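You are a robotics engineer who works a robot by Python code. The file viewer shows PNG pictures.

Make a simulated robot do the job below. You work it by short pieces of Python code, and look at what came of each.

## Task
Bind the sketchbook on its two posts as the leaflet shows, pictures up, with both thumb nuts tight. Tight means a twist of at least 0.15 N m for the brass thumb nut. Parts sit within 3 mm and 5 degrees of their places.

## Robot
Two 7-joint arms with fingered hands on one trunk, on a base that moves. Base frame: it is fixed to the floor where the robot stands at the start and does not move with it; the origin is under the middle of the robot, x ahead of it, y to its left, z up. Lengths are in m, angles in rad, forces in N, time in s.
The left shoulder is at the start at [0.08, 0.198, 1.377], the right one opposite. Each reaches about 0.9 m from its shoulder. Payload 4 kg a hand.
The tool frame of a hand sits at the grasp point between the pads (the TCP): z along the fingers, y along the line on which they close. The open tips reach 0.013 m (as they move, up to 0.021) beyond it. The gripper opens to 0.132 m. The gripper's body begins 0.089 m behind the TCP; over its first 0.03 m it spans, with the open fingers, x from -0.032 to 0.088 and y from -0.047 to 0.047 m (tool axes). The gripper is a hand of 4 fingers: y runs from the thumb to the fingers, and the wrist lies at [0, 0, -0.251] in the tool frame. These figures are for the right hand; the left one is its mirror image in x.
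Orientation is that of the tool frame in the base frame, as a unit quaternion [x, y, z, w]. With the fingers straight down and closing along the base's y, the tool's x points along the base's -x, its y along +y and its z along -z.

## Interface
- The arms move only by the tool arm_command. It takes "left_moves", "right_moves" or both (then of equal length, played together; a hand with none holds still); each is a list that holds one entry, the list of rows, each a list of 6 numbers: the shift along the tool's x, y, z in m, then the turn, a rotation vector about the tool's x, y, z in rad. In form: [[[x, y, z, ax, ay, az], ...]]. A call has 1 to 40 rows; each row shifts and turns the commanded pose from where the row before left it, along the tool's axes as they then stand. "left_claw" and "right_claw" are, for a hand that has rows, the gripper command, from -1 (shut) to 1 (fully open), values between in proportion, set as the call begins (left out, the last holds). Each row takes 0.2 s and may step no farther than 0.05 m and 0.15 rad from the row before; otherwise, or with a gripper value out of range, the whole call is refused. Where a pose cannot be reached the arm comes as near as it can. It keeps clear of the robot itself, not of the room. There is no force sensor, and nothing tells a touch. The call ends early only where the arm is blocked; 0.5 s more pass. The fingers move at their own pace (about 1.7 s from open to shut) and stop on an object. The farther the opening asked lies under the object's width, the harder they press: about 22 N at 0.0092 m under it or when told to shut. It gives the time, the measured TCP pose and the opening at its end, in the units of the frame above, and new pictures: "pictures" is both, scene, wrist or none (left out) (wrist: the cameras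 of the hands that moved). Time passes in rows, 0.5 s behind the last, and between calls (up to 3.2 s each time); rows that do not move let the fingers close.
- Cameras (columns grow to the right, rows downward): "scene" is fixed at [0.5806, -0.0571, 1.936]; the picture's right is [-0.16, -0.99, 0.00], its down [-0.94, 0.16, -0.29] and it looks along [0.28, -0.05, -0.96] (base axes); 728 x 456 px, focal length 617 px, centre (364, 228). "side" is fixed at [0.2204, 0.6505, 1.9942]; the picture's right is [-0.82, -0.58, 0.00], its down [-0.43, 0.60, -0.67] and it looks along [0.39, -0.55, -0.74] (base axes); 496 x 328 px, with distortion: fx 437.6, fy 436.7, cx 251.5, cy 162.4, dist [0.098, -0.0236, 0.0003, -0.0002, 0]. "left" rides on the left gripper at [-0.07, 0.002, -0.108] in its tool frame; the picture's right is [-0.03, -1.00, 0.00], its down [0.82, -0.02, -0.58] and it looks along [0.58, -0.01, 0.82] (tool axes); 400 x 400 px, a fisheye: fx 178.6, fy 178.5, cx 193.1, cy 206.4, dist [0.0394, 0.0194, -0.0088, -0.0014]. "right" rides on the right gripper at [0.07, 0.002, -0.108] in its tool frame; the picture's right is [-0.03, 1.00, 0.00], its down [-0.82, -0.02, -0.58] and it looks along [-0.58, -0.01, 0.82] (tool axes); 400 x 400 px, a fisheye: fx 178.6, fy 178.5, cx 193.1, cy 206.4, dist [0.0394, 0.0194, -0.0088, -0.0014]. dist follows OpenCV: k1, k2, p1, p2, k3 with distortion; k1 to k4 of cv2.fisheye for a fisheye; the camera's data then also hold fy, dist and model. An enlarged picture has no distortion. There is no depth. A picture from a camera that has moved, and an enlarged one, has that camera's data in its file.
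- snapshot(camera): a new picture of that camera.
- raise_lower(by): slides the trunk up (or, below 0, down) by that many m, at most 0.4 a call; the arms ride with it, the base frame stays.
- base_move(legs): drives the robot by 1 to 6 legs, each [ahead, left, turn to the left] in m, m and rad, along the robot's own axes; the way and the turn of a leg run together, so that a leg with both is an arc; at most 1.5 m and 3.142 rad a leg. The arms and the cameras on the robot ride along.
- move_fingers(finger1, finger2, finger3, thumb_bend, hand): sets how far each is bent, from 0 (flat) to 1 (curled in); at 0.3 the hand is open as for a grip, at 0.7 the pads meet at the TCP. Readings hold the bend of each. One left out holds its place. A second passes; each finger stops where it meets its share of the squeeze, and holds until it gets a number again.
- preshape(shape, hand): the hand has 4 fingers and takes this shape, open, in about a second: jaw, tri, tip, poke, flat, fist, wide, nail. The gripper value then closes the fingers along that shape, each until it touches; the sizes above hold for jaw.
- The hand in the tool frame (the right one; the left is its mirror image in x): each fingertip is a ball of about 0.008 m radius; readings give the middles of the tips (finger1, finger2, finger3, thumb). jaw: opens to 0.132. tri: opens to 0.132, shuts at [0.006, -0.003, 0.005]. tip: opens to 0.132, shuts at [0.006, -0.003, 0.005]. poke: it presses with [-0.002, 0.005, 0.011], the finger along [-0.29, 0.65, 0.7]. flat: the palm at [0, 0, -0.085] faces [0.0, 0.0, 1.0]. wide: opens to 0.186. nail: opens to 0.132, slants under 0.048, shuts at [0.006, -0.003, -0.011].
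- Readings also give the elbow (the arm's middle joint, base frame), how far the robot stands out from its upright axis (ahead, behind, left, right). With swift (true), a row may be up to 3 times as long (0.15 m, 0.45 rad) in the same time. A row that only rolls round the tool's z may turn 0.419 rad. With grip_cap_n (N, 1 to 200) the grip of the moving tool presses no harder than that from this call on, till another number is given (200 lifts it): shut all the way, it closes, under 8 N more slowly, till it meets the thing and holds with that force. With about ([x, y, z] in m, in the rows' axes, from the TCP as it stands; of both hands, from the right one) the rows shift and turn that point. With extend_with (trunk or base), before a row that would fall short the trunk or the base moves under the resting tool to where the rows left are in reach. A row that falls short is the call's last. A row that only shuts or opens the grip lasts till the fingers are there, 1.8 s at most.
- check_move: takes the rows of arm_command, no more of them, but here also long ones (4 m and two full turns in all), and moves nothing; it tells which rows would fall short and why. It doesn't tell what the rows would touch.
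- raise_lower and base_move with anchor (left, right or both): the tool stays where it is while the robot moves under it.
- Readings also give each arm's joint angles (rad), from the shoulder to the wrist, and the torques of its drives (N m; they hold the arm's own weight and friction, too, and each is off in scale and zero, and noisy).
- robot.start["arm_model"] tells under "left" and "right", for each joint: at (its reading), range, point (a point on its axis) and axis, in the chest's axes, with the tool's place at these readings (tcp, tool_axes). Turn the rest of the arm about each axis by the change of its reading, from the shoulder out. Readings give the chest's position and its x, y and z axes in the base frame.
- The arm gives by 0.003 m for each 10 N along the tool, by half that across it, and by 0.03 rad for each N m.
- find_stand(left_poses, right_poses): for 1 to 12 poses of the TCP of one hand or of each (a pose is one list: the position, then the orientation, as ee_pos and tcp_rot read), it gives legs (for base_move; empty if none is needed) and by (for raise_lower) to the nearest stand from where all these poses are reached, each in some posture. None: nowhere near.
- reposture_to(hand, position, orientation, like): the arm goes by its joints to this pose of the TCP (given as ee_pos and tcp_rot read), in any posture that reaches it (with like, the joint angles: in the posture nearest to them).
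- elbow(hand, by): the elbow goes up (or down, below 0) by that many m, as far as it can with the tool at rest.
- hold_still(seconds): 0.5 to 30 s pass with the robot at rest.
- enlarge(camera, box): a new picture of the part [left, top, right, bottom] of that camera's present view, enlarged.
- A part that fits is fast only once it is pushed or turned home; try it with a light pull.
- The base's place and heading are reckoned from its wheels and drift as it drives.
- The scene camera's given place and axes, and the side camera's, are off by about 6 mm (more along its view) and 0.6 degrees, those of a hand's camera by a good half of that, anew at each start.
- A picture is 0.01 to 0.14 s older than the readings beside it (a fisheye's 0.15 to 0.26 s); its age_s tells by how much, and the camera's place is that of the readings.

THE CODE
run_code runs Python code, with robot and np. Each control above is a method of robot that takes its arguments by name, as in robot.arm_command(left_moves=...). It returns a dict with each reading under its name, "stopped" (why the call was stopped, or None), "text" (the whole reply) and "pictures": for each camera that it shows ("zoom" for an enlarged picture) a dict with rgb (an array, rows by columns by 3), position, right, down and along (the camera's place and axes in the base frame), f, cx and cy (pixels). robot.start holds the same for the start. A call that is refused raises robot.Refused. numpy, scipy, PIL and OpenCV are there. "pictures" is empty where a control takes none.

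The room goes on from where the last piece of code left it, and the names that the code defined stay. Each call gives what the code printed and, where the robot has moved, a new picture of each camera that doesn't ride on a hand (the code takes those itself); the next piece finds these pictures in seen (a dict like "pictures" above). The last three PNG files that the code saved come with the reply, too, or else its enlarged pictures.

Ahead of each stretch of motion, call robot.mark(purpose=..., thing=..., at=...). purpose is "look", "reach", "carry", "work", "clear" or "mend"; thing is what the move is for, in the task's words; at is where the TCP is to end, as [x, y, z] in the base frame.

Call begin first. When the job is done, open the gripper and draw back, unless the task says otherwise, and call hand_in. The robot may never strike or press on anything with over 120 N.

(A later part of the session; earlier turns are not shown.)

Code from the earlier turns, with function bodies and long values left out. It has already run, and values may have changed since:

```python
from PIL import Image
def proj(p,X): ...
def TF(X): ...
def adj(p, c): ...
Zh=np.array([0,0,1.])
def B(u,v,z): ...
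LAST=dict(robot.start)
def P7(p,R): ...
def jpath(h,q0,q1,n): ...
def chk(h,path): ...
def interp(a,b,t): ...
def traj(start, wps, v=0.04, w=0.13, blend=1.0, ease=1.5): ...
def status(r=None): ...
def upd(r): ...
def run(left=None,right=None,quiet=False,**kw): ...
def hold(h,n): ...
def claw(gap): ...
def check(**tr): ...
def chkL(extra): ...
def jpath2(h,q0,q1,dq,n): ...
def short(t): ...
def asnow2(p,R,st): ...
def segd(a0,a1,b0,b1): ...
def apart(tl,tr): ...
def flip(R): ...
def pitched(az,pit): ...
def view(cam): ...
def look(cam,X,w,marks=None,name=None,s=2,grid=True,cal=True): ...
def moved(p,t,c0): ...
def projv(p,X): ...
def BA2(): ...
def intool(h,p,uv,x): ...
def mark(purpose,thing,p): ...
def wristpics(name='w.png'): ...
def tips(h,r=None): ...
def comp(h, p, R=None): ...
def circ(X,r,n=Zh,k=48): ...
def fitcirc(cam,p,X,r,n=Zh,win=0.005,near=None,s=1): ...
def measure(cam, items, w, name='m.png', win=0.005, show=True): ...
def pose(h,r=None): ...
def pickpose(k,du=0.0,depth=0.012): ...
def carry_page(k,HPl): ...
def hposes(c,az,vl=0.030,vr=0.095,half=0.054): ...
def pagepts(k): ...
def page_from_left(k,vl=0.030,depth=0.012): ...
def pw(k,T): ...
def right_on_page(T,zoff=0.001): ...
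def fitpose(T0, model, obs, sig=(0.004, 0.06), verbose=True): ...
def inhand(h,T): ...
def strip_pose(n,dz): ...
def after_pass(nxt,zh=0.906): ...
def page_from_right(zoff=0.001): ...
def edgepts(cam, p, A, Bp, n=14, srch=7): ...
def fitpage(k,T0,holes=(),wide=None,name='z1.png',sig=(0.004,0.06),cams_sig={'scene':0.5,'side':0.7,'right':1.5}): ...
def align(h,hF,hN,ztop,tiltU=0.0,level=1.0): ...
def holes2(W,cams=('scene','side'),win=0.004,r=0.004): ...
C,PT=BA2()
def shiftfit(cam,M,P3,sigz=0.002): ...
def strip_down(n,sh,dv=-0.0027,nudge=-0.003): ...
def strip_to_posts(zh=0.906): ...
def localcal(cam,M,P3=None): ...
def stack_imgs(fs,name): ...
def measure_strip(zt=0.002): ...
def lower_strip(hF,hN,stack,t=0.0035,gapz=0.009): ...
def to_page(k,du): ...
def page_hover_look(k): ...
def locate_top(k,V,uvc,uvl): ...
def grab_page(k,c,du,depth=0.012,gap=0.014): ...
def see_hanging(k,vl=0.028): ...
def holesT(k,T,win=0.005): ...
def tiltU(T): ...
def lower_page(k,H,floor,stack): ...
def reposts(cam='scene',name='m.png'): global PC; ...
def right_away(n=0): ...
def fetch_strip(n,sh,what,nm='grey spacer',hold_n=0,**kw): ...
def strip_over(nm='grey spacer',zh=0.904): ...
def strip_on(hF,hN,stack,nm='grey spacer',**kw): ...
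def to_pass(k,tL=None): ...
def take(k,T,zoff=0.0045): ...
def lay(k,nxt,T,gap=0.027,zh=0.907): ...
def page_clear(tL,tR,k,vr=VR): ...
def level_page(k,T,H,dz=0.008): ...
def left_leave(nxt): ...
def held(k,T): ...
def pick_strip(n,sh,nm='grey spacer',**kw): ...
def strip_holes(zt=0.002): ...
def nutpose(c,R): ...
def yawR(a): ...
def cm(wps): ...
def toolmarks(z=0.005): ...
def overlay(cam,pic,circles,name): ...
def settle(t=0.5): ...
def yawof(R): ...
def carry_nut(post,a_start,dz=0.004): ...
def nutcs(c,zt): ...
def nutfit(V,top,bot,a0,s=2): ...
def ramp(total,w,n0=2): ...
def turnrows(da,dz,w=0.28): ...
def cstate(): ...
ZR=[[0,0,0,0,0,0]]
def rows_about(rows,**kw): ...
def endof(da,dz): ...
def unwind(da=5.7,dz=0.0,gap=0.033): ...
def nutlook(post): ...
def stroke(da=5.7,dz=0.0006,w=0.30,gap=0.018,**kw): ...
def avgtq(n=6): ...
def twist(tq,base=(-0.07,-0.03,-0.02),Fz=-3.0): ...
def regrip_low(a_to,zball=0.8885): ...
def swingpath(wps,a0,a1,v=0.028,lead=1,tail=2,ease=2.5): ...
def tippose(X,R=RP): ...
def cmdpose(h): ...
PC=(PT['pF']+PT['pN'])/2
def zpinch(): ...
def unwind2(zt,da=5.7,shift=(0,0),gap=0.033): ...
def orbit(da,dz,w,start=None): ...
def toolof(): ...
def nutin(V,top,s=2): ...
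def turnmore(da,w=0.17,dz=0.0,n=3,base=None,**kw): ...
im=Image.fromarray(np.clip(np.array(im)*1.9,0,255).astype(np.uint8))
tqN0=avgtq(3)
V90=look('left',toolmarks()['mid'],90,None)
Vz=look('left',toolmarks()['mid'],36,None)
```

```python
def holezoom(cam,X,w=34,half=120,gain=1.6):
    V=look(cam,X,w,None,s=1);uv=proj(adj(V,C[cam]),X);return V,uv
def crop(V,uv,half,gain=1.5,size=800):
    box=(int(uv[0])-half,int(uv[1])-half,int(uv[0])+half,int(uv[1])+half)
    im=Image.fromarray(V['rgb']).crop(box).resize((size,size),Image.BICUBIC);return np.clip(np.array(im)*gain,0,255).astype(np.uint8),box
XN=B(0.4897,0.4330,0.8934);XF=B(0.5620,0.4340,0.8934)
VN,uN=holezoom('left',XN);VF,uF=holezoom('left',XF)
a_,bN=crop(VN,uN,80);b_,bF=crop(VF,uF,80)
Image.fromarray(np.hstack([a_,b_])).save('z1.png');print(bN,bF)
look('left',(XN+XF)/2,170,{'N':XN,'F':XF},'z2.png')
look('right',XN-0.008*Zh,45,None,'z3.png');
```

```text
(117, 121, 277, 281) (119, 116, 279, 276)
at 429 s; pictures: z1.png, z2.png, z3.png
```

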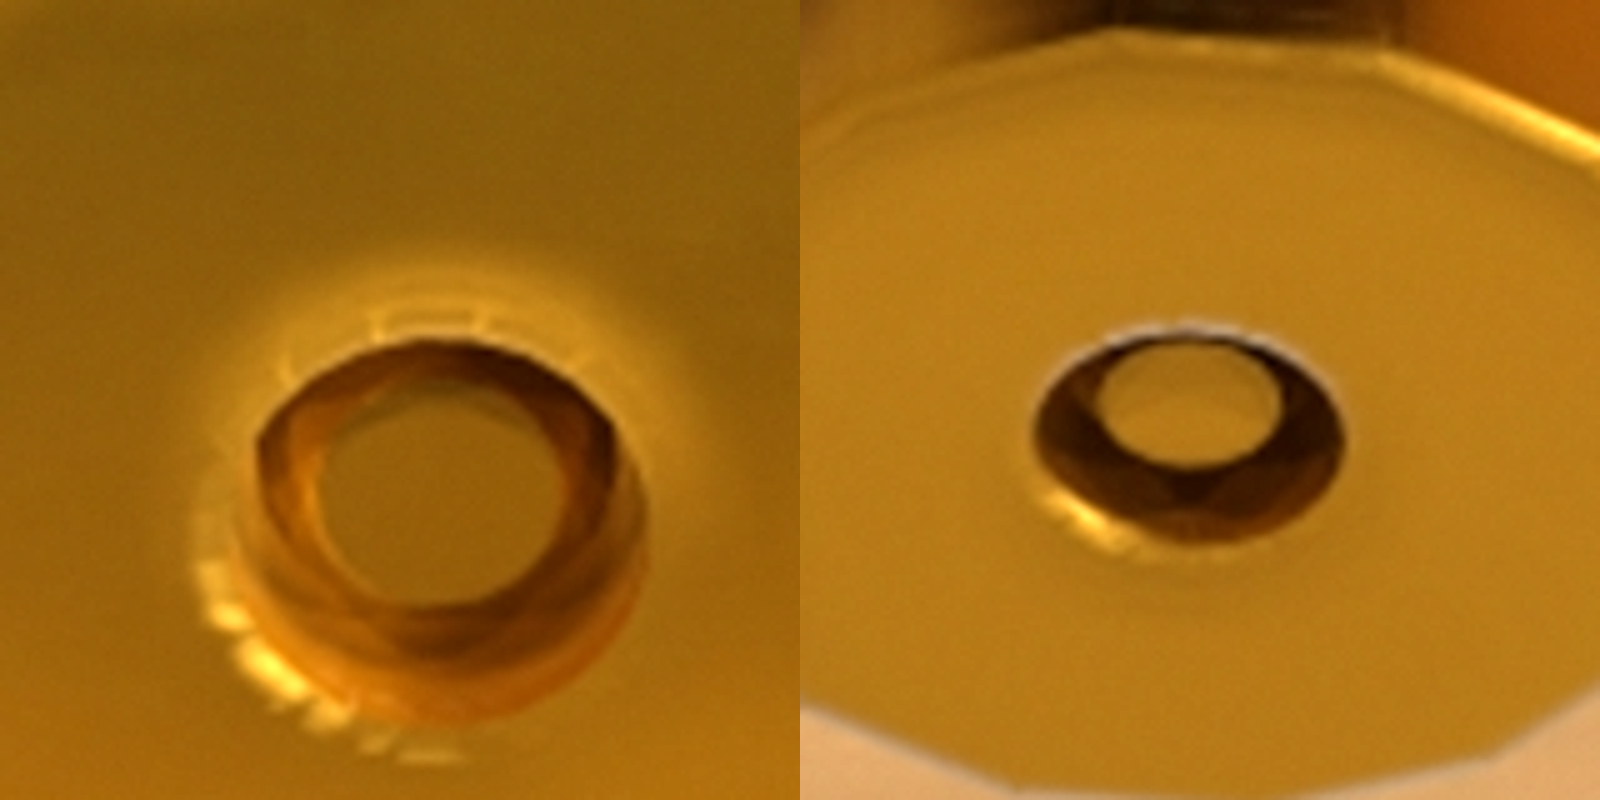

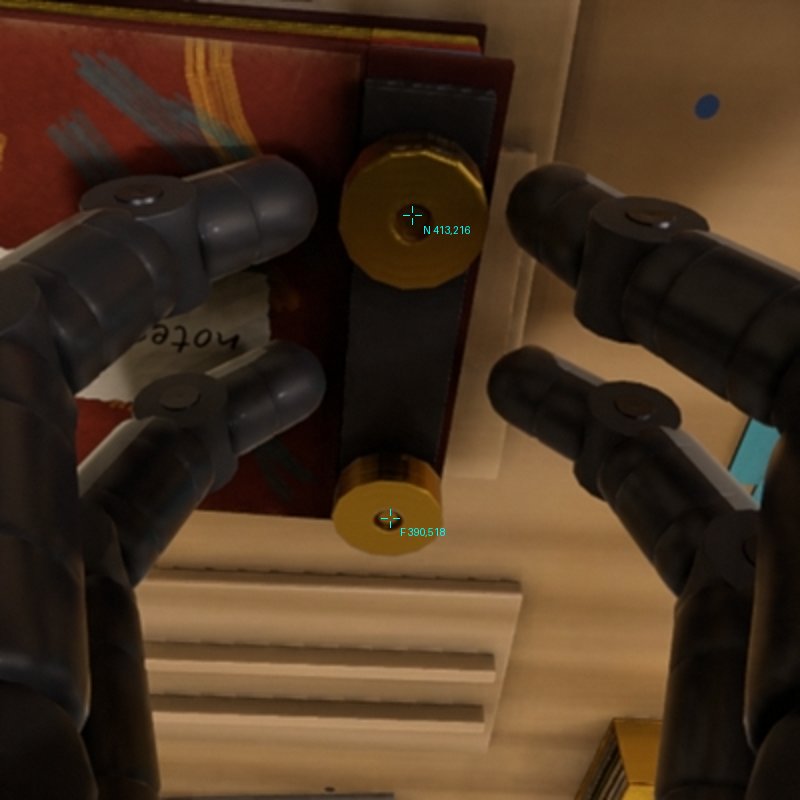

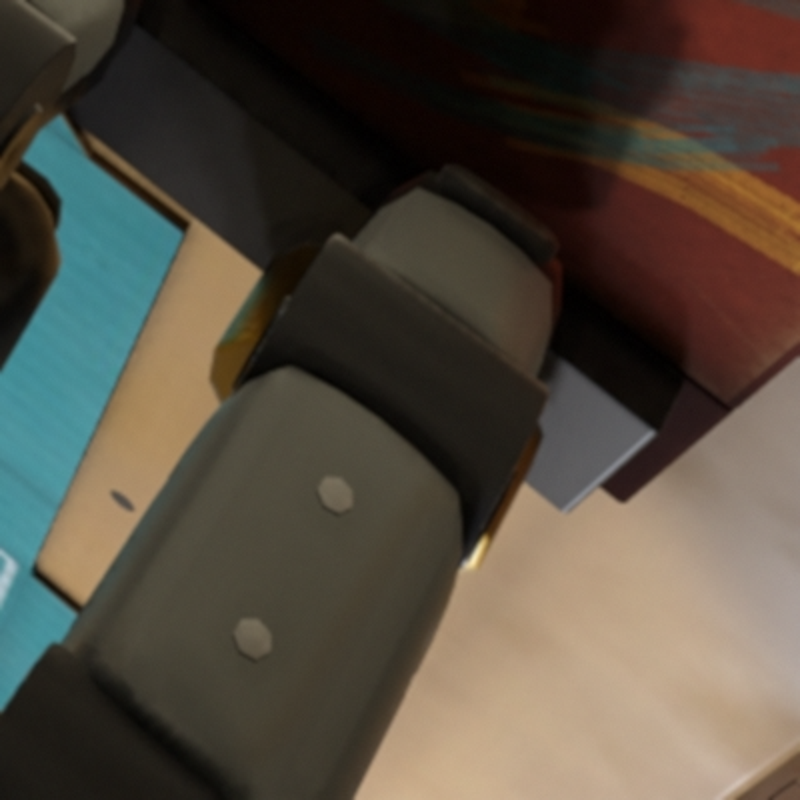

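```python
import inspect
status()
```

```text
left at [0.5064 0.4322 0.8959] off mm [-0.8 -1.6  4.2] rot [-0.0063 -0.0004  0.0053] gap 0.0304 q [-0.11 -0.8   1.26  1.37  0.84 -2.3   0.03] elb [0.28 0.23 1.11]
right at [0.5315 0.5532 0.8847] off mm [3.1 0.1 2.5] rot [ 0.0032 -0.004  -0.0025] gap 0.0 q [-0.53 -0.28  0.6   1.54  2.87  1.58 -0.82] elb [0.1  0.56 1.05]
t 424.7 chest [0.317, -0.1892, 1.3579] stopped None
at 429 s; pictures: none, as the robot has not moved
```

```python
settle();cstate()
V90=look('left',toolmarks()['mid'],90,None);Vz=look('left',toolmarks()['mid'],36,None)
Image.fromarray(np.hstack([np.array(V90['im']),np.array(Vz['im'])])).save('z1.png')
print(tqN0, LAST['left_fingertips'])
```

```text
t 432.9 pinch at [0.4885 0.4325 0.8907] cmd [0.4889 0.4344 0.8867] yaw -0.025 -0.03 q7 0.026 tq [0.15, 3.22, 9.63, 6.95, -0.02, -0.01, 0.03] tips [0.0238, 0.0231, -0.024, -0.0241]
[-0.13    2.9733  9.6533  6.55   -0.0433  0.0467  0.03  ] [[-0.018, 0.0238, 0.004], [0.0184, 0.0231, 0.0046], [0.018, -0.024, 0.0051], [-0.0178, -0.0241, 0.006]]
at 433 s; pictures: scene, side, z1.png
```

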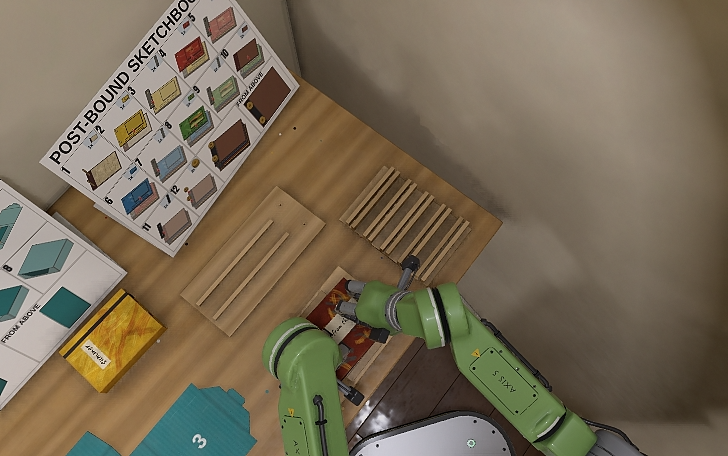

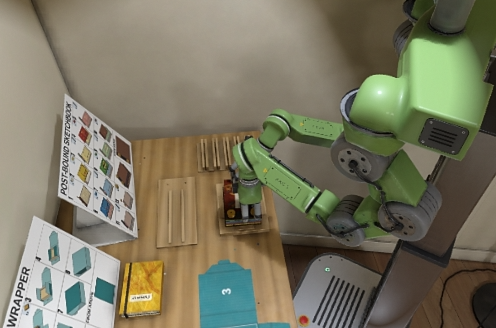

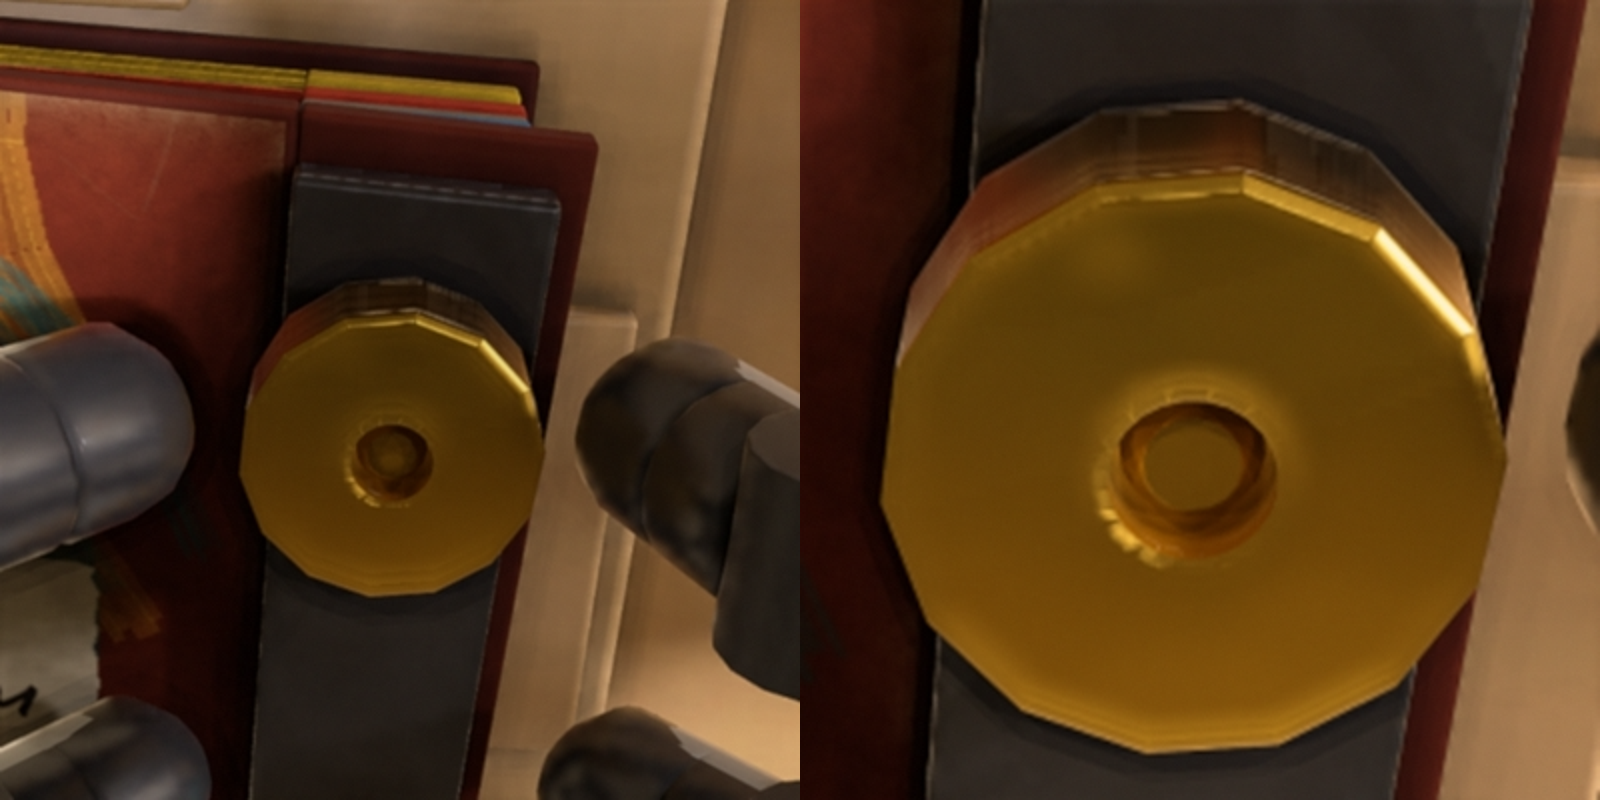

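```python
p,R=pose('left');mark('reach','brass thumb nut',p+R@np.array([0.0016,-0.0007,0]))
r=rows_about([[0.0016,-0.0007,0,0,0,0]]+ZR*5,left_claw=claw(0.0165),grip_cap_n=200);cstate();print(LAST['left_fingertips'])
V90=look('left',toolmarks()['mid'],90,None);Vz=look('left',toolmarks()['mid'],36,None)
Image.fromarray(np.hstack([np.array(V90['im']),np.array(Vz['im'])])).save('z1.png')
```

```text
t 434.9 pinch at [0.4907 0.4338 0.8964] cmd [0.4905 0.4336 0.8867] yaw -0.025 -0.03 q7 0.033 tq [0.94, -0.1, 4.69, 2.28, -0.45, 0.39, 0.1] tips [0.013, 0.0096, -0.0109, -0.0128]
[[-0.018, 0.013, 0.0028], [0.0181, 0.0096, 0.0036], [0.018, -0.0109, 0.0029], [-0.0184, -0.0128, 0.0037]]
at 435 s; pictures: scene, side, z1.png
```

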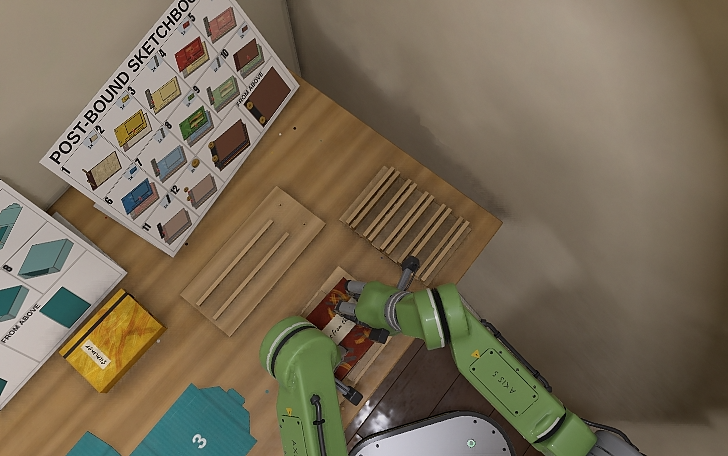

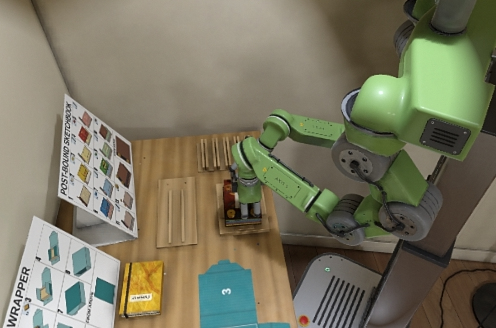

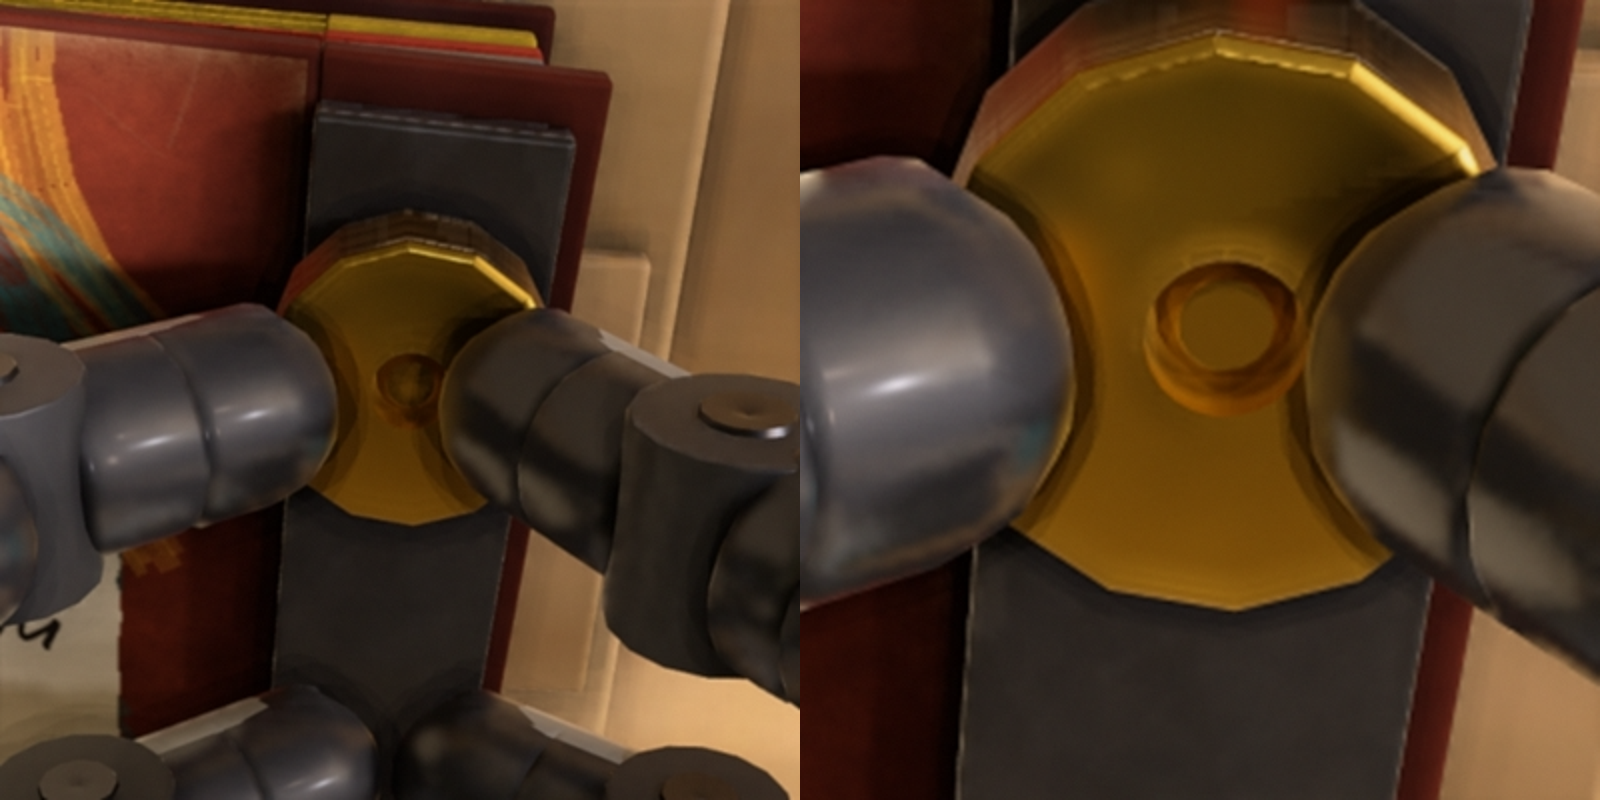

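```python
mark('work','brass thumb nut',endof(0.5,0))
rows=turnrows(0.5,0,0.15);rows[0][1]=-0.001
r=rows_about(rows);cstate();tq=avgtq(2);twist(tq,base=(tqN0[4],tqN0[5],-0.02),Fz=-15);print(LAST['left_fingertips'])
V90=look('left',toolmarks()['mid'],90,None);Vz=look('left',toolmarks()['mid'],36,None)
Image.fromarray(np.hstack([np.array(V90['im']),np.array(Vz['im'])])).save('z1.png')
```

```text
t 436.8 pinch at [0.4895 0.4306 0.892 ] cmd [0.4904 0.4326 0.8867] yaw 0.47 0.47 q7 -0.414 tq [0.06, 1.87, 8.56, 4.99, -0.18, -0.01, 0.01] tips [0.0177, 0.0152, -0.0153, -0.0175]
tq mean [ 0.44   1.29   6.81   4.43  -0.31  -0.075 -0.015] sd [0.33  0.79  0.73  0.65  0.01  0.085 0.035]
side force N [-0.5  0.8] clockwise twist N m -0.022
[[-0.0167, 0.0161, 0.0046], [0.0176, 0.0126, 0.0042], [0.0179, -0.012, 0.0036], [-0.0188, -0.0151, 0.0052]]
at 438 s; pictures: scene, side, z1.png
```

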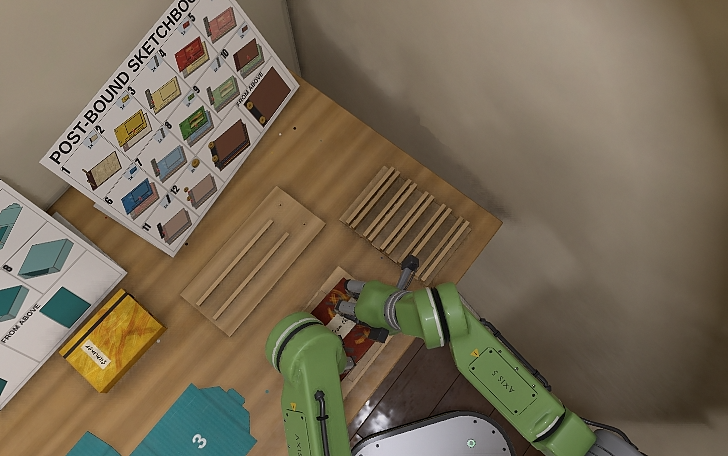

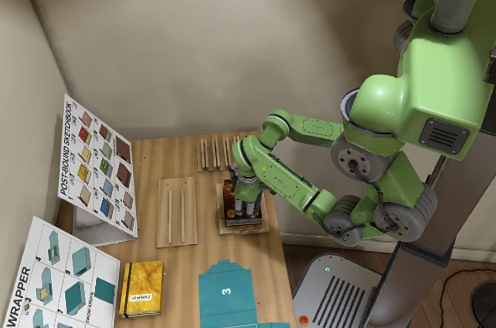

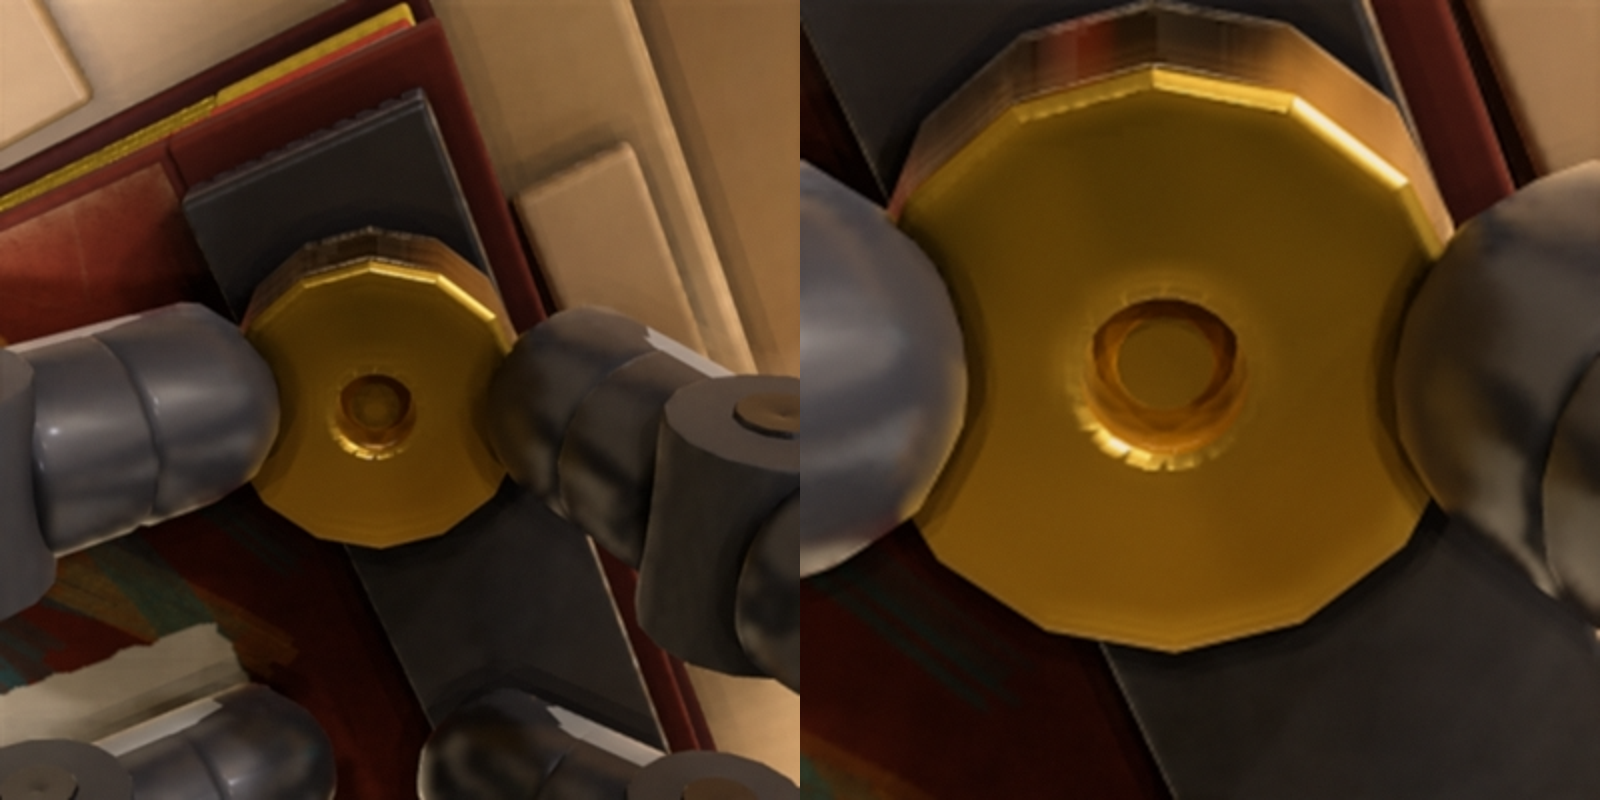

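```python
for k in range(5):
    mark('work','brass thumb nut',endof(0.55,0))
    r=rows_about(turnrows(0.55,0,0.2));cstate()
    t7=LAST['left_joint torques'][6]
    if t7<-0.085 or r['stopped']: break
tq=avgtq(2);twist(tq,base=(tqN0[4],tqN0[5],-0.02),Fz=-8);print(LAST['left_fingertips'])
V90=look('left',toolmarks()['mid'],90,None);Vz=look('left',toolmarks()['mid'],36,None)
Image.fromarray(np.hstack([np.array(V90['im']),np.array(Vz['im'])])).save('z1.png')
```

```text
(swift)
t 439.7 pinch at [0.4897 0.4318 0.8928] cmd [0.4904 0.4326 0.8867] yaw 1.022 1.02 q7 -0.873 tq [-0.01, 1.56, 7.48, 4.86, 0.0, -0.13, 0.03] tips [0.0172, 0.0125, -0.0128, -0.0165]
(swift)
t 441.2 pinch at [0.49   0.4319 0.8974] cmd [0.4904 0.4326 0.8867] yaw 1.577 1.57 q7 -1.354 tq [-0.22, -0.7, 3.84, 2.4, -0.27, 0.08, 0.02] tips [0.0142, 0.0099, -0.0098, -0.0123]
(swift)
t 442.8 pinch at [0.4912 0.4316 0.8928] cmd [0.4904 0.4326 0.8867] yaw 2.119 2.12 q7 -1.843 tq [0.41, 1.69, 7.56, 5.33, -0.24, -0.25, 0.02] tips [0.0178, 0.0142, -0.0157, -0.0169]
(swift)
t 445.1 pinch at [0.49   0.4317 0.8919] cmd [0.4904 0.4326 0.8867] yaw 2.672 2.67 q7 -2.351 tq [0.25, 1.51, 6.62, 5.55, -0.1, -0.11, 0.07] tips [0.0174, 0.0142, -0.0157, -0.0169]
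(swift)
t 446.7 pinch at [0.4899 0.4315 0.8904] cmd [0.4904 0.4326 0.8867] yaw -3.055 -3.063 q7 -2.88 tq [0.48, 1.65, 6.55, 5.28, -0.32, -0.33, 0.08] tips [0.0174, 0.0142, -0.0157, -0.0184]
tq mean [ 0.35   0.94   6.42   5.635 -0.365 -0.295  0.06 ] sd [0.29  0.26  0.12  0.005 0.005 0.025 0.03 ]
side force N [-0.5  1.8] clockwise twist N m -0.047
[[-0.018, 0.0174, 0.0061], [0.0178, 0.0142, 0.0043], [0.0185, -0.0157, 0.0059], [-0.0188, -0.0184, 0.0061]]
at 448 s; pictures: scene, side, z1.png
```

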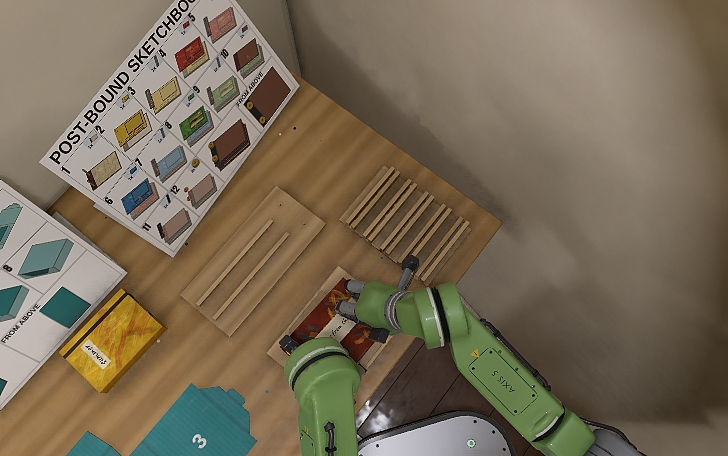

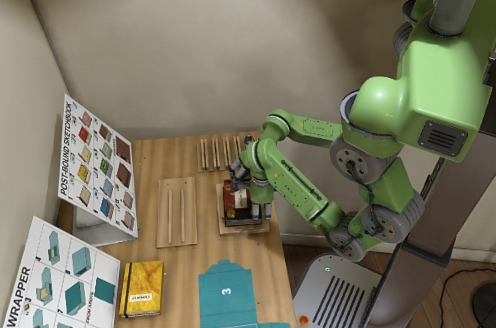

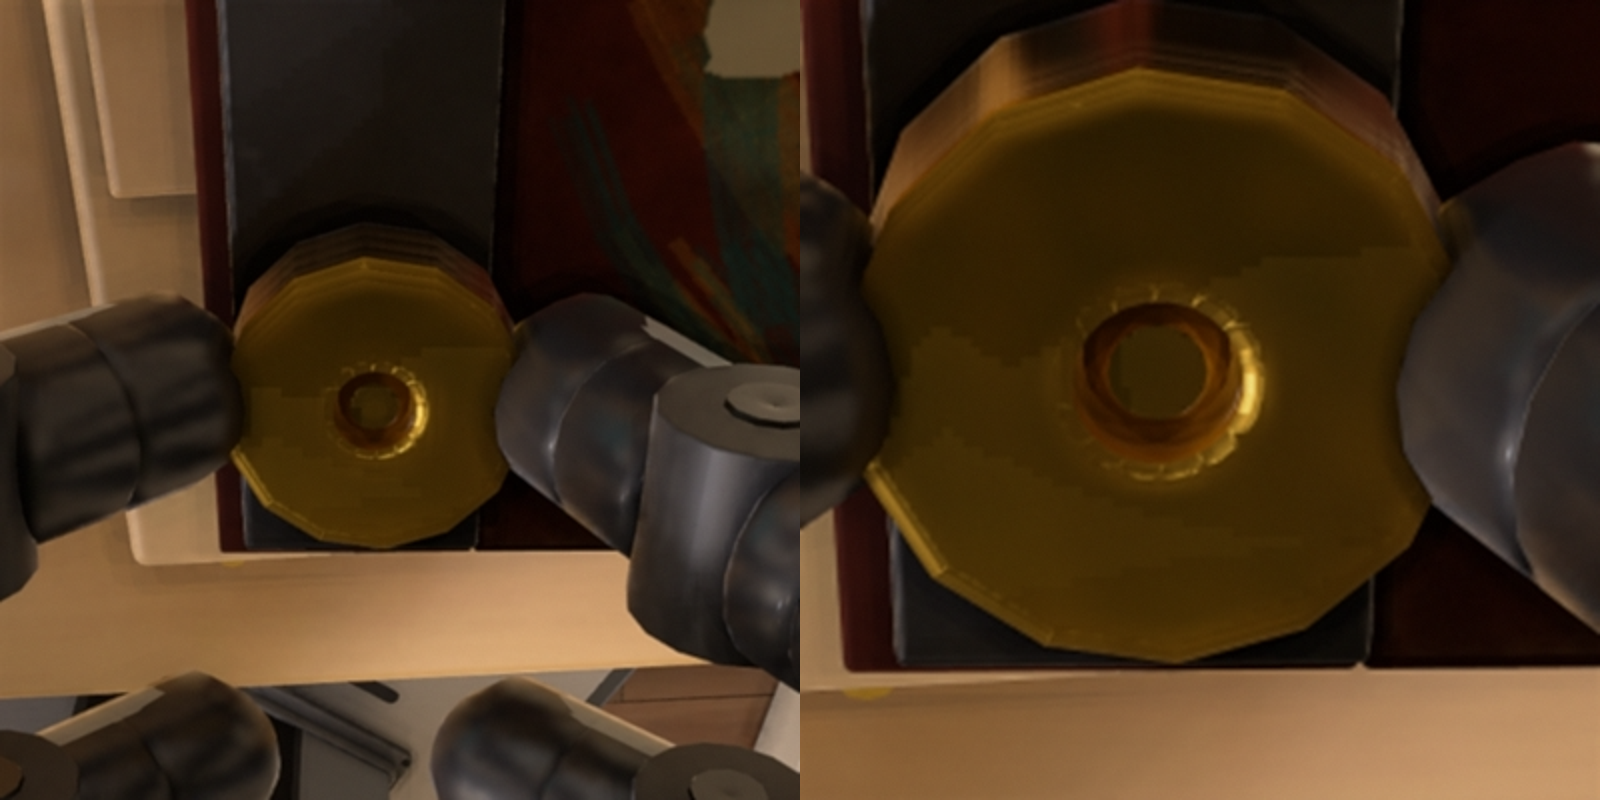

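```python
p,R=pose('left');Xh=p+R@np.array([-0.0183,0.0005,0.003])
ims=[]
for i in range(4):
    V,uv=holezoom('left',Xh,w=34);ims.append(V['rgb'].astype(float))
print(V['rgb'].shape,V['f'],uv,V['position'],TF(V['position']))
V['rgb']=np.mean(ims,0).astype(np.uint8)
im,box=crop(V,uv,60,gain=2.2,size=960);print(box)
Image.fromarray(im).save('z1.png')
Vr=look('right',PT['pN'],40,None,'z2.png')
```

```text
(400, 400, 3) 1492.2 [198.1551 201.6818] [0.6922 0.0369 1.0042] [0.5417 0.4325 1.0042]
(138, 141, 258, 261)
at 452 s; pictures: z1.png, z2.png
```

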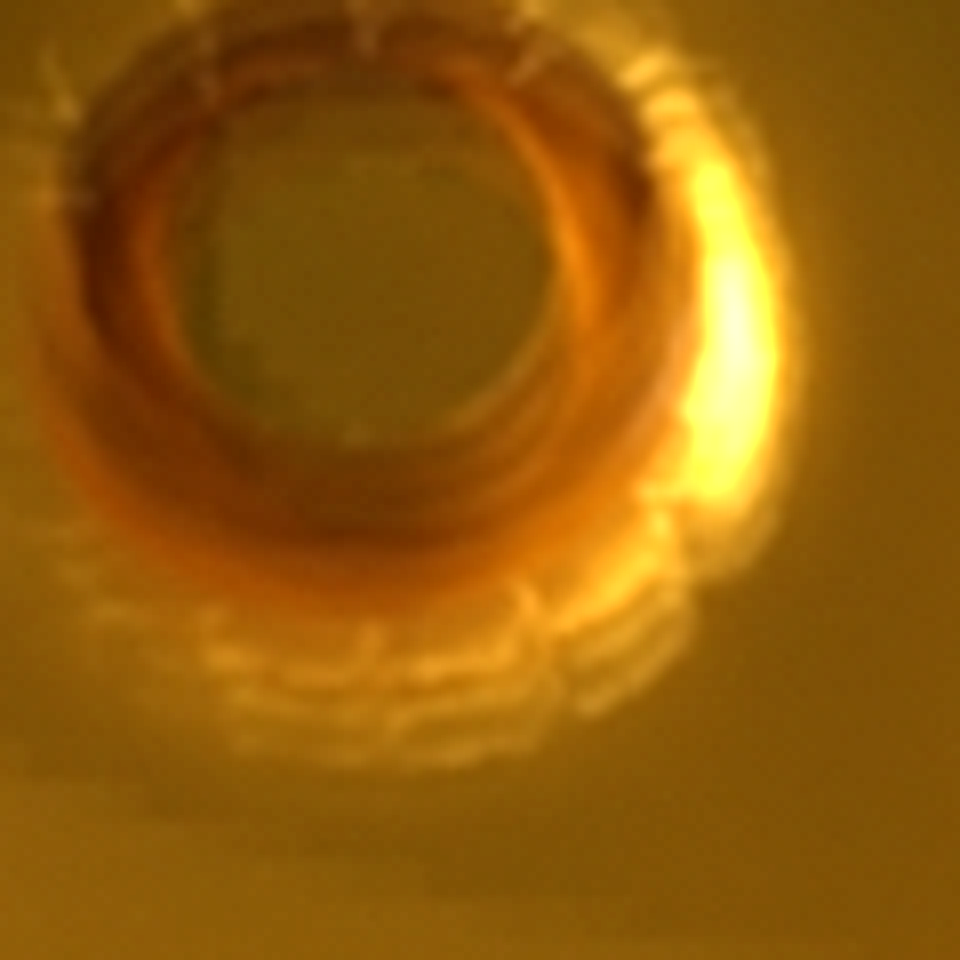

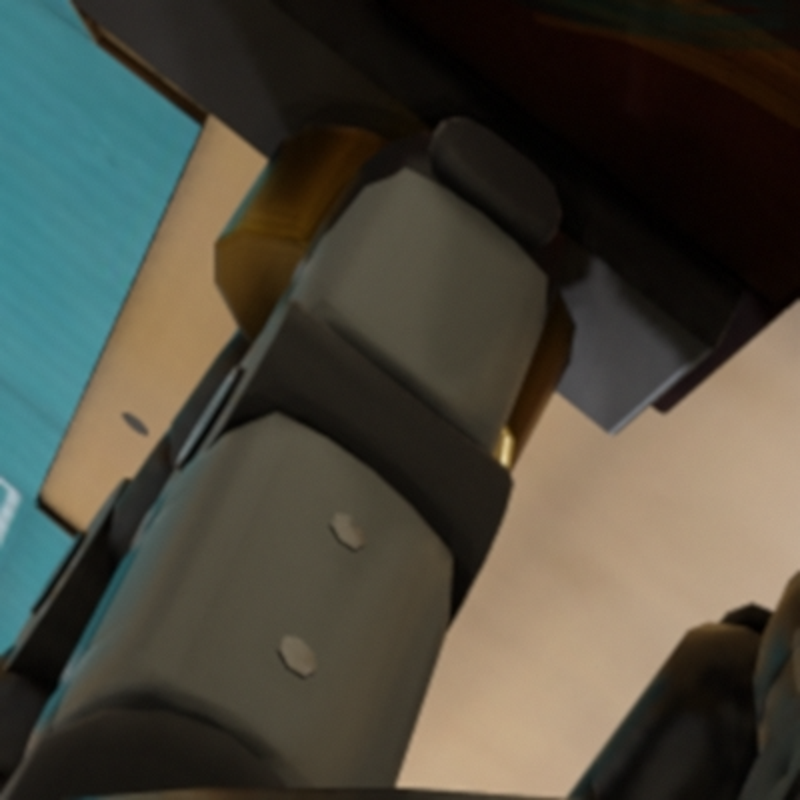

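```python
im,box=crop(V,(184,181),80,gain=2.2,size=800);print(box)
Image.fromarray(im).save('z1.png')
g=V['rgb'].astype(float)
col=g[130:240,180:188].mean(1)
for i,c in enumerate(col): print(130+i,c.round(0),round(c[1]/c[0],3),end=' | ' if i%4!=3 else '\n')
```

```text
(104, 101, 264, 261)
130 [65. 40.  4.] 0.625 | 131 [67. 43.  4.] 0.639 | 132 [68. 44.  5.] 0.641 | 133 [70. 45.  5.] 0.646
134 [73. 47.  7.] 0.646 | 135 [75. 49.  8.] 0.656 | 136 [74. 48.  9.] 0.655 | 137 [68. 44.  7.] 0.637
138 [61. 37.  4.] 0.604 | 139 [56. 32.  4.] 0.571 | 140 [56. 32.  5.] 0.575 | 141 [56. 32.  5.] 0.575
142 [54. 30.  4.] 0.555 | 143 [50. 27.  3.] 0.537 | 144 [48. 25.  3.] 0.52 | 145 [48. 24.  3.] 0.512
146 [48. 25.  3.] 0.512 | 147 [48. 24.  3.] 0.505 | 148 [46. 23.  2.] 0.501 | 149 [45. 23.  1.] 0.514
150 [45. 24.  3.] 0.54 | 151 [45. 24.  2.] 0.546 | 152 [45. 25.  2.] 0.549 | 153 [47. 27.  2.] 0.572
154 [50. 30.  3.] 0.594 | 155 [50. 31.  3.] 0.612 | 156 [50. 31.  3.] 0.617 | 157 [50. 31.  2.] 0.618
158 [50. 31.  2.] 0.61 | 159 [51. 32.  2.] 0.627 | 160 [54. 35.  3.] 0.646 | 161 [55. 36.  4.] 0.654
162 [55. 36.  3.] 0.657 | 163 [54. 36.  2.] 0.663 | 164 [54. 36.  3.] 0.662 | 165 [54. 36.  3.] 0.66
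166 [54. 36.  3.] 0.665 | 167 [54. 36.  3.] 0.661 | 168 [54. 35.  3.] 0.654 | 169 [54. 35.  3.] 0.654
170 [54. 35.  3.] 0.658 | 171 [54. 35.  3.] 0.657 | 172 [54. 35.  3.] 0.659 | 173 [53. 35.  3.] 0.661
174 [53. 35.  3.] 0.66 | 175 [53. 35.  3.] 0.669 | 176 [53. 35.  3.] 0.666 | 177 [53. 35.  3.] 0.664
178 [53. 35.  3.] 0.661 | 179 [53. 35.  3.] 0.661 | 180 [53. 35.  3.] 0.656 | 181 [53. 34.  3.] 0.65
182 [53. 35.  2.] 0.653 | 183 [53. 35.  3.] 0.656 | 184 [53. 35.  3.] 0.656 | 185 [53. 35.  3.] 0.653
186 [54. 35.  3.] 0.653 | 187 [54. 35.  3.] 0.656 | 188 [54. 35.  2.] 0.65 | 189 [54. 35.  3.] 0.65
190 [54. 35.  2.] 0.646 | 191 [54. 35.  3.] 0.649 | 192 [54. 35.  3.] 0.653 | 193 [54. 35.  3.] 0.641
194 [54. 35.  3.] 0.638 | 195 [55. 35.  4.] 0.633 | 196 [54. 32.  3.] 0.606 | 197 [50. 28.  1.] 0.564
198 [49. 26.  1.] 0.535 | 199 [49. 25.  1.] 0.517 | 200 [50. 25.  1.] 0.505 | 201 [50. 25.  1.] 0.502
202 [50. 24.  1.] 0.492 | 203 [49. 24.  1.] 0.489 | 204 [50. 24.  1.] 0.494 | 205 [50. 25.  1.] 0.498
206 [50. 24.  1.] 0.477 | 207 [49. 22.  0.] 0.443 | 208 [52. 23.  0.] 0.441 | 209 [56. 25.  1.] 0.455
210 [60. 28.  2.] 0.466 | 211 [63. 30.  2.] 0.471 | 212 [65. 31.  2.] 0.47 | 213 [68. 32.  1.] 0.466
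214 [70. 33.  1.] 0.472 | 215 [73. 36.  1.] 0.484 | 216 [75. 37.  1.] 0.495 | 217 [77. 39.  2.] 0.512
218 [80. 44.  4.] 0.548 | 219 [84. 49.  6.] 0.577 | 220 [86. 51.  6.] 0.59 | 221 [86. 51.  6.] 0.597
222 [86. 52.  6.] 0.604 | 223 [88. 54.  6.] 0.619 | 224 [90. 56.  8.] 0.627 | 225 [89. 56.  8.] 0.628
226 [86. 53.  6.] 0.619 | 227 [82. 50.  4.] 0.613 | 228 [82. 52.  5.] 0.631 | 229 [84. 54.  7.] 0.645
230 [84. 55.  8.] 0.654 | 231 [82. 54.  7.] 0.655 | 232 [78. 51.  6.] 0.646 | 233 [77. 50.  5.] 0.651
234 [77. 50.  6.] 0.652 | 235 [76. 50.  6.] 0.656 | 236 [72. 47.  5.] 0.654 | 237 [68. 43.  3.] 0.637
238 [64. 41.  2.] 0.64 | 239 [64. 41.  3.] 0.642 |
at 452 s; pictures: z1.png
```

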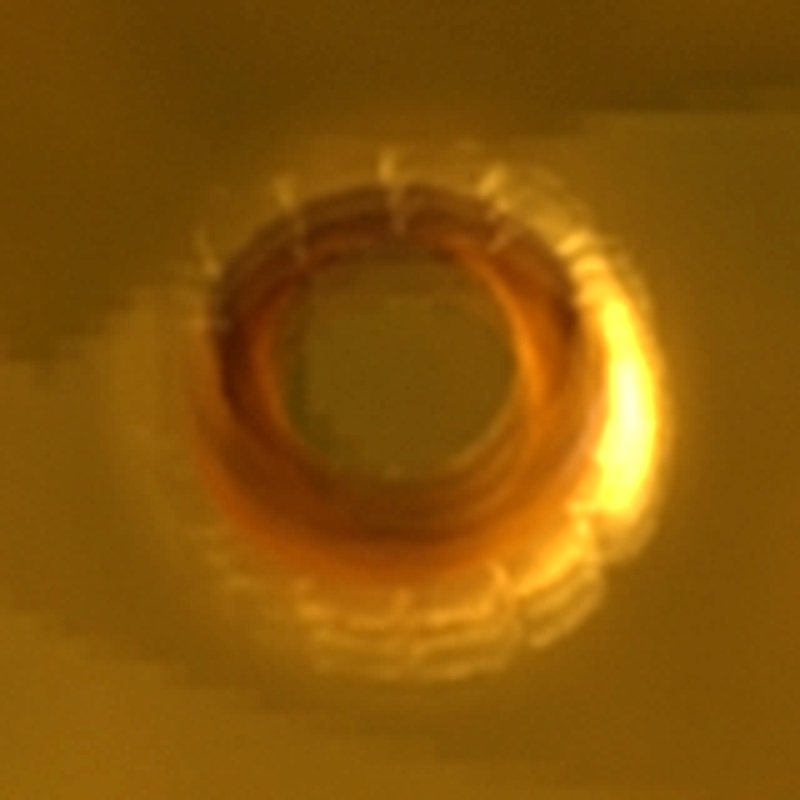

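```python
r=unwind2(0.8906,da=3.0,gap=0.033)
V90=look('left',toolmarks()['mid'],90,None);Vr=look('right',PT['pN'],40,None)
Image.fromarray(np.hstack([np.array(V90['im']),np.array(Vr['im'])])).save('z1.png')
```

```text
(swift)
t 456.0 pinch at [0.4906 0.4308 0.8911] cmd [0.4904 0.4326 0.8869] yaw 0.224 0.22 q7 -0.211 tq [-0.01, 3.24, 9.58, 6.43, -0.13, -0.09, -0.07] tips [0.0237, 0.0242, -0.0238, -0.0241]
at 456 s; pictures: scene, side, z1.png
```

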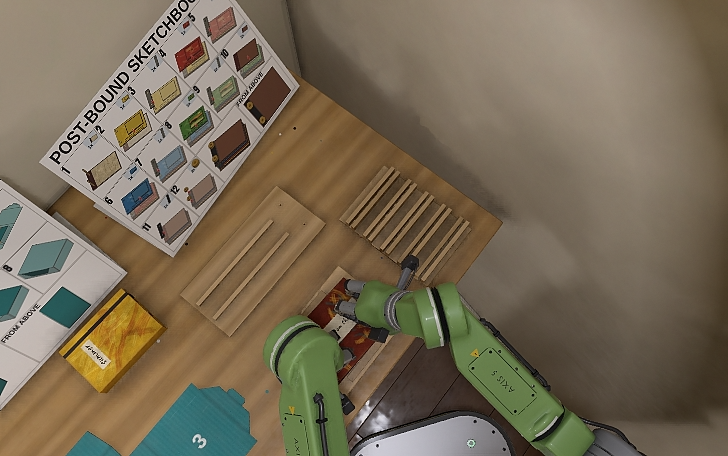

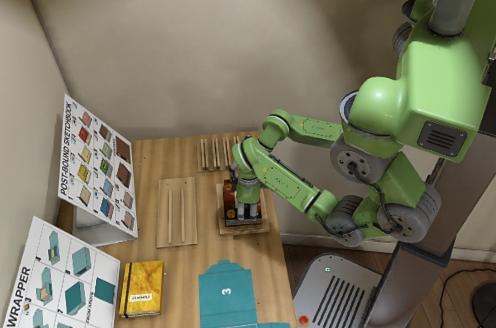

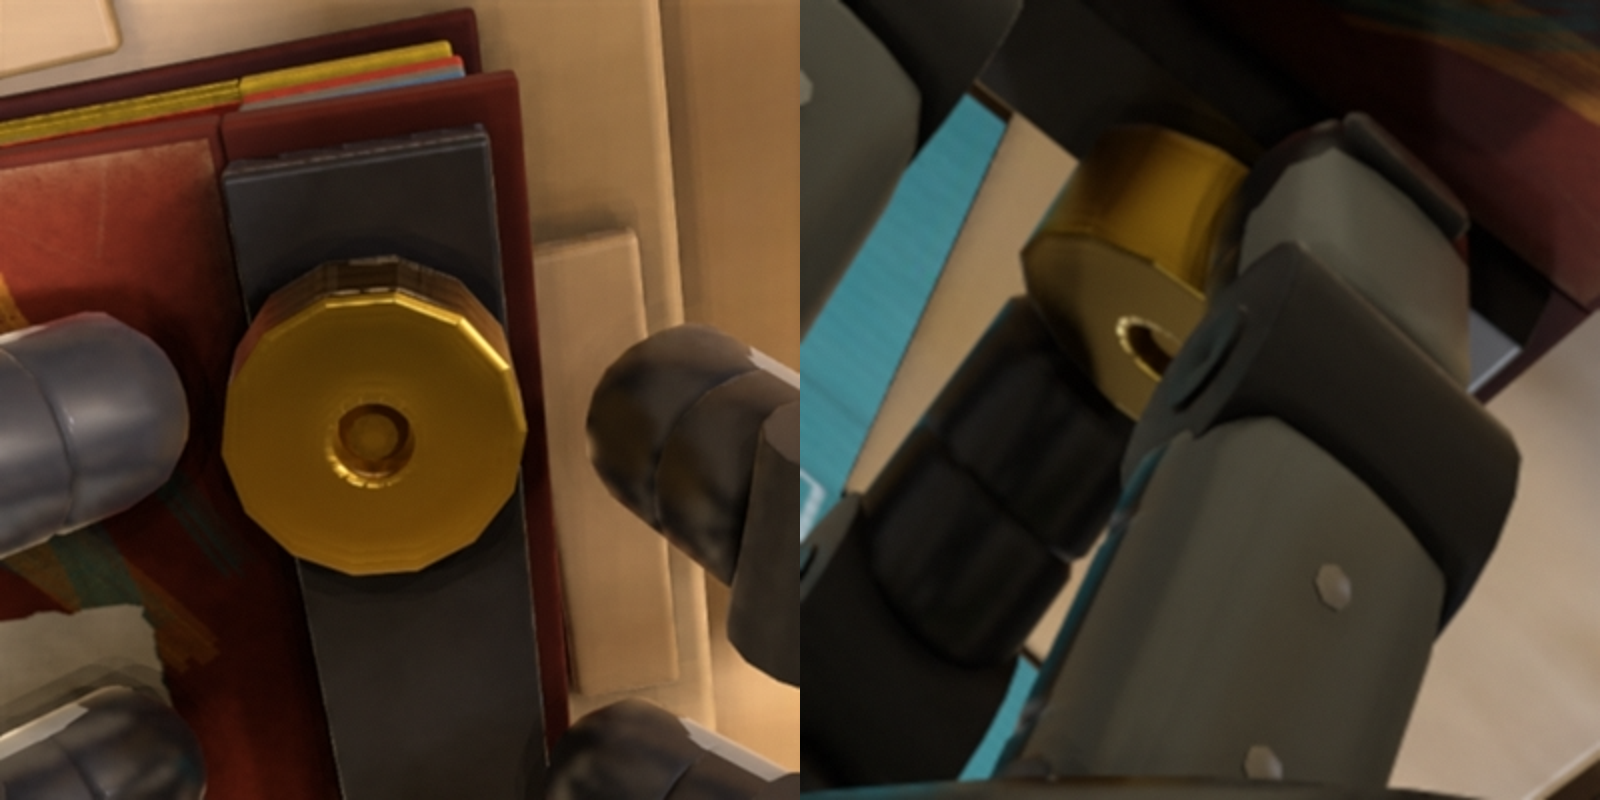

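```python
mark('work','brass thumb nut',endof(0.4,0))
r=rows_about([[0,0.0004,0,0,0,0]]+ZR*2+turnrows(0.4,0,0.14),left_claw=claw(0.0168));cstate()
for k in range(6):
    if LAST['left_joint torques'][6]<-0.085 or r['stopped']: break
    mark('work','brass thumb nut',endof(0.42,0))
    r=rows_about(turnrows(0.42,0,0.14));cstate()
tq=avgtq(2);twist(tq,base=(tqN0[4],tqN0[5],-0.02),Fz=-8);print(LAST['left_fingertips'])
V90=look('left',toolmarks()['mid'],90,None);Vz=look('left',toolmarks()['mid'],36,None)
Image.fromarray(np.hstack([np.array(V90['im']),np.array(Vz['im'])])).save('z1.png')
```

```text
t 459.1 pinch at [0.4914 0.4334 0.8922] cmd [0.4904 0.433  0.8869] yaw 0.621 0.62 q7 -0.539 tq [0.07, 2.2, 9.15, 5.61, -0.04, 0.0, 0.0] tips [0.0188, 0.016, -0.0148, -0.0183]
t 460.7 pinch at [0.4889 0.4314 0.8924] cmd [0.4904 0.433  0.8869] yaw 1.04 1.04 q7 -0.904 tq [-0.29, 2.47, 8.58, 5.78, 0.0, -0.08, 0.02] tips [0.0188, 0.016, -0.0148, -0.0183]
t 462.4 pinch at [0.4905 0.4318 0.8922] cmd [0.4904 0.433  0.8869] yaw 1.464 1.46 q7 -1.278 tq [0.0, 2.53, 8.2, 5.72, -0.16, 0.02, -0.08] tips [0.0188, 0.016, -0.0148, -0.0183]
t 464.7 pinch at [0.4907 0.4314 0.8911] cmd [0.4904 0.433  0.8869] yaw 1.885 1.88 q7 -1.644 tq [-0.35, 2.79, 7.95, 5.6, -0.13, 0.05, -0.06] tips [0.0176, 0.016, -0.0148, -0.0183]
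t 466.3 pinch at [0.4906 0.4299 0.89  ] cmd [0.4904 0.433  0.8869] yaw 2.304 2.3 q7 -2.019 tq [-0.48, 1.6, 7.64, 5.38, 0.3, 0.35, 0.07] tips [0.0176, 0.016, -0.0148, -0.0171]
t 467.9 pinch at [0.4912 0.4317 0.8905] cmd [0.4904 0.433  0.8869] yaw 2.725 2.72 q7 -2.417 tq [0.26, 1.64, 7.48, 5.44, -0.1, -0.19, 0.08] tips [0.0176, 0.016, -0.0148, -0.0185]
t 469.4 pinch at [0.4908 0.4313 0.8907] cmd [0.4904 0.433  0.8869] yaw 3.14 3.14 q7 -2.787 tq [-0.52, 0.18, 5.78, 4.93, 0.64, 0.14, 0.0] tips [0.0176, 0.016, -0.0148, -0.0185]
tq mean [-0.71   0.915  6.305  5.11   0.405  0.095  0.015] sd [0.02  0.135 0.155 0.04  0.115 0.025 0.015]
side force N [-3.4 -0.9] clockwise twist N m -0.011
[[-0.0185, 0.0176, 0.0055], [0.0177, 0.016, 0.0044], [0.018, -0.0148, 0.0048], [-0.0192, -0.0185, 0.006]]
at 471 s; pictures: scene, side, z1.png
```

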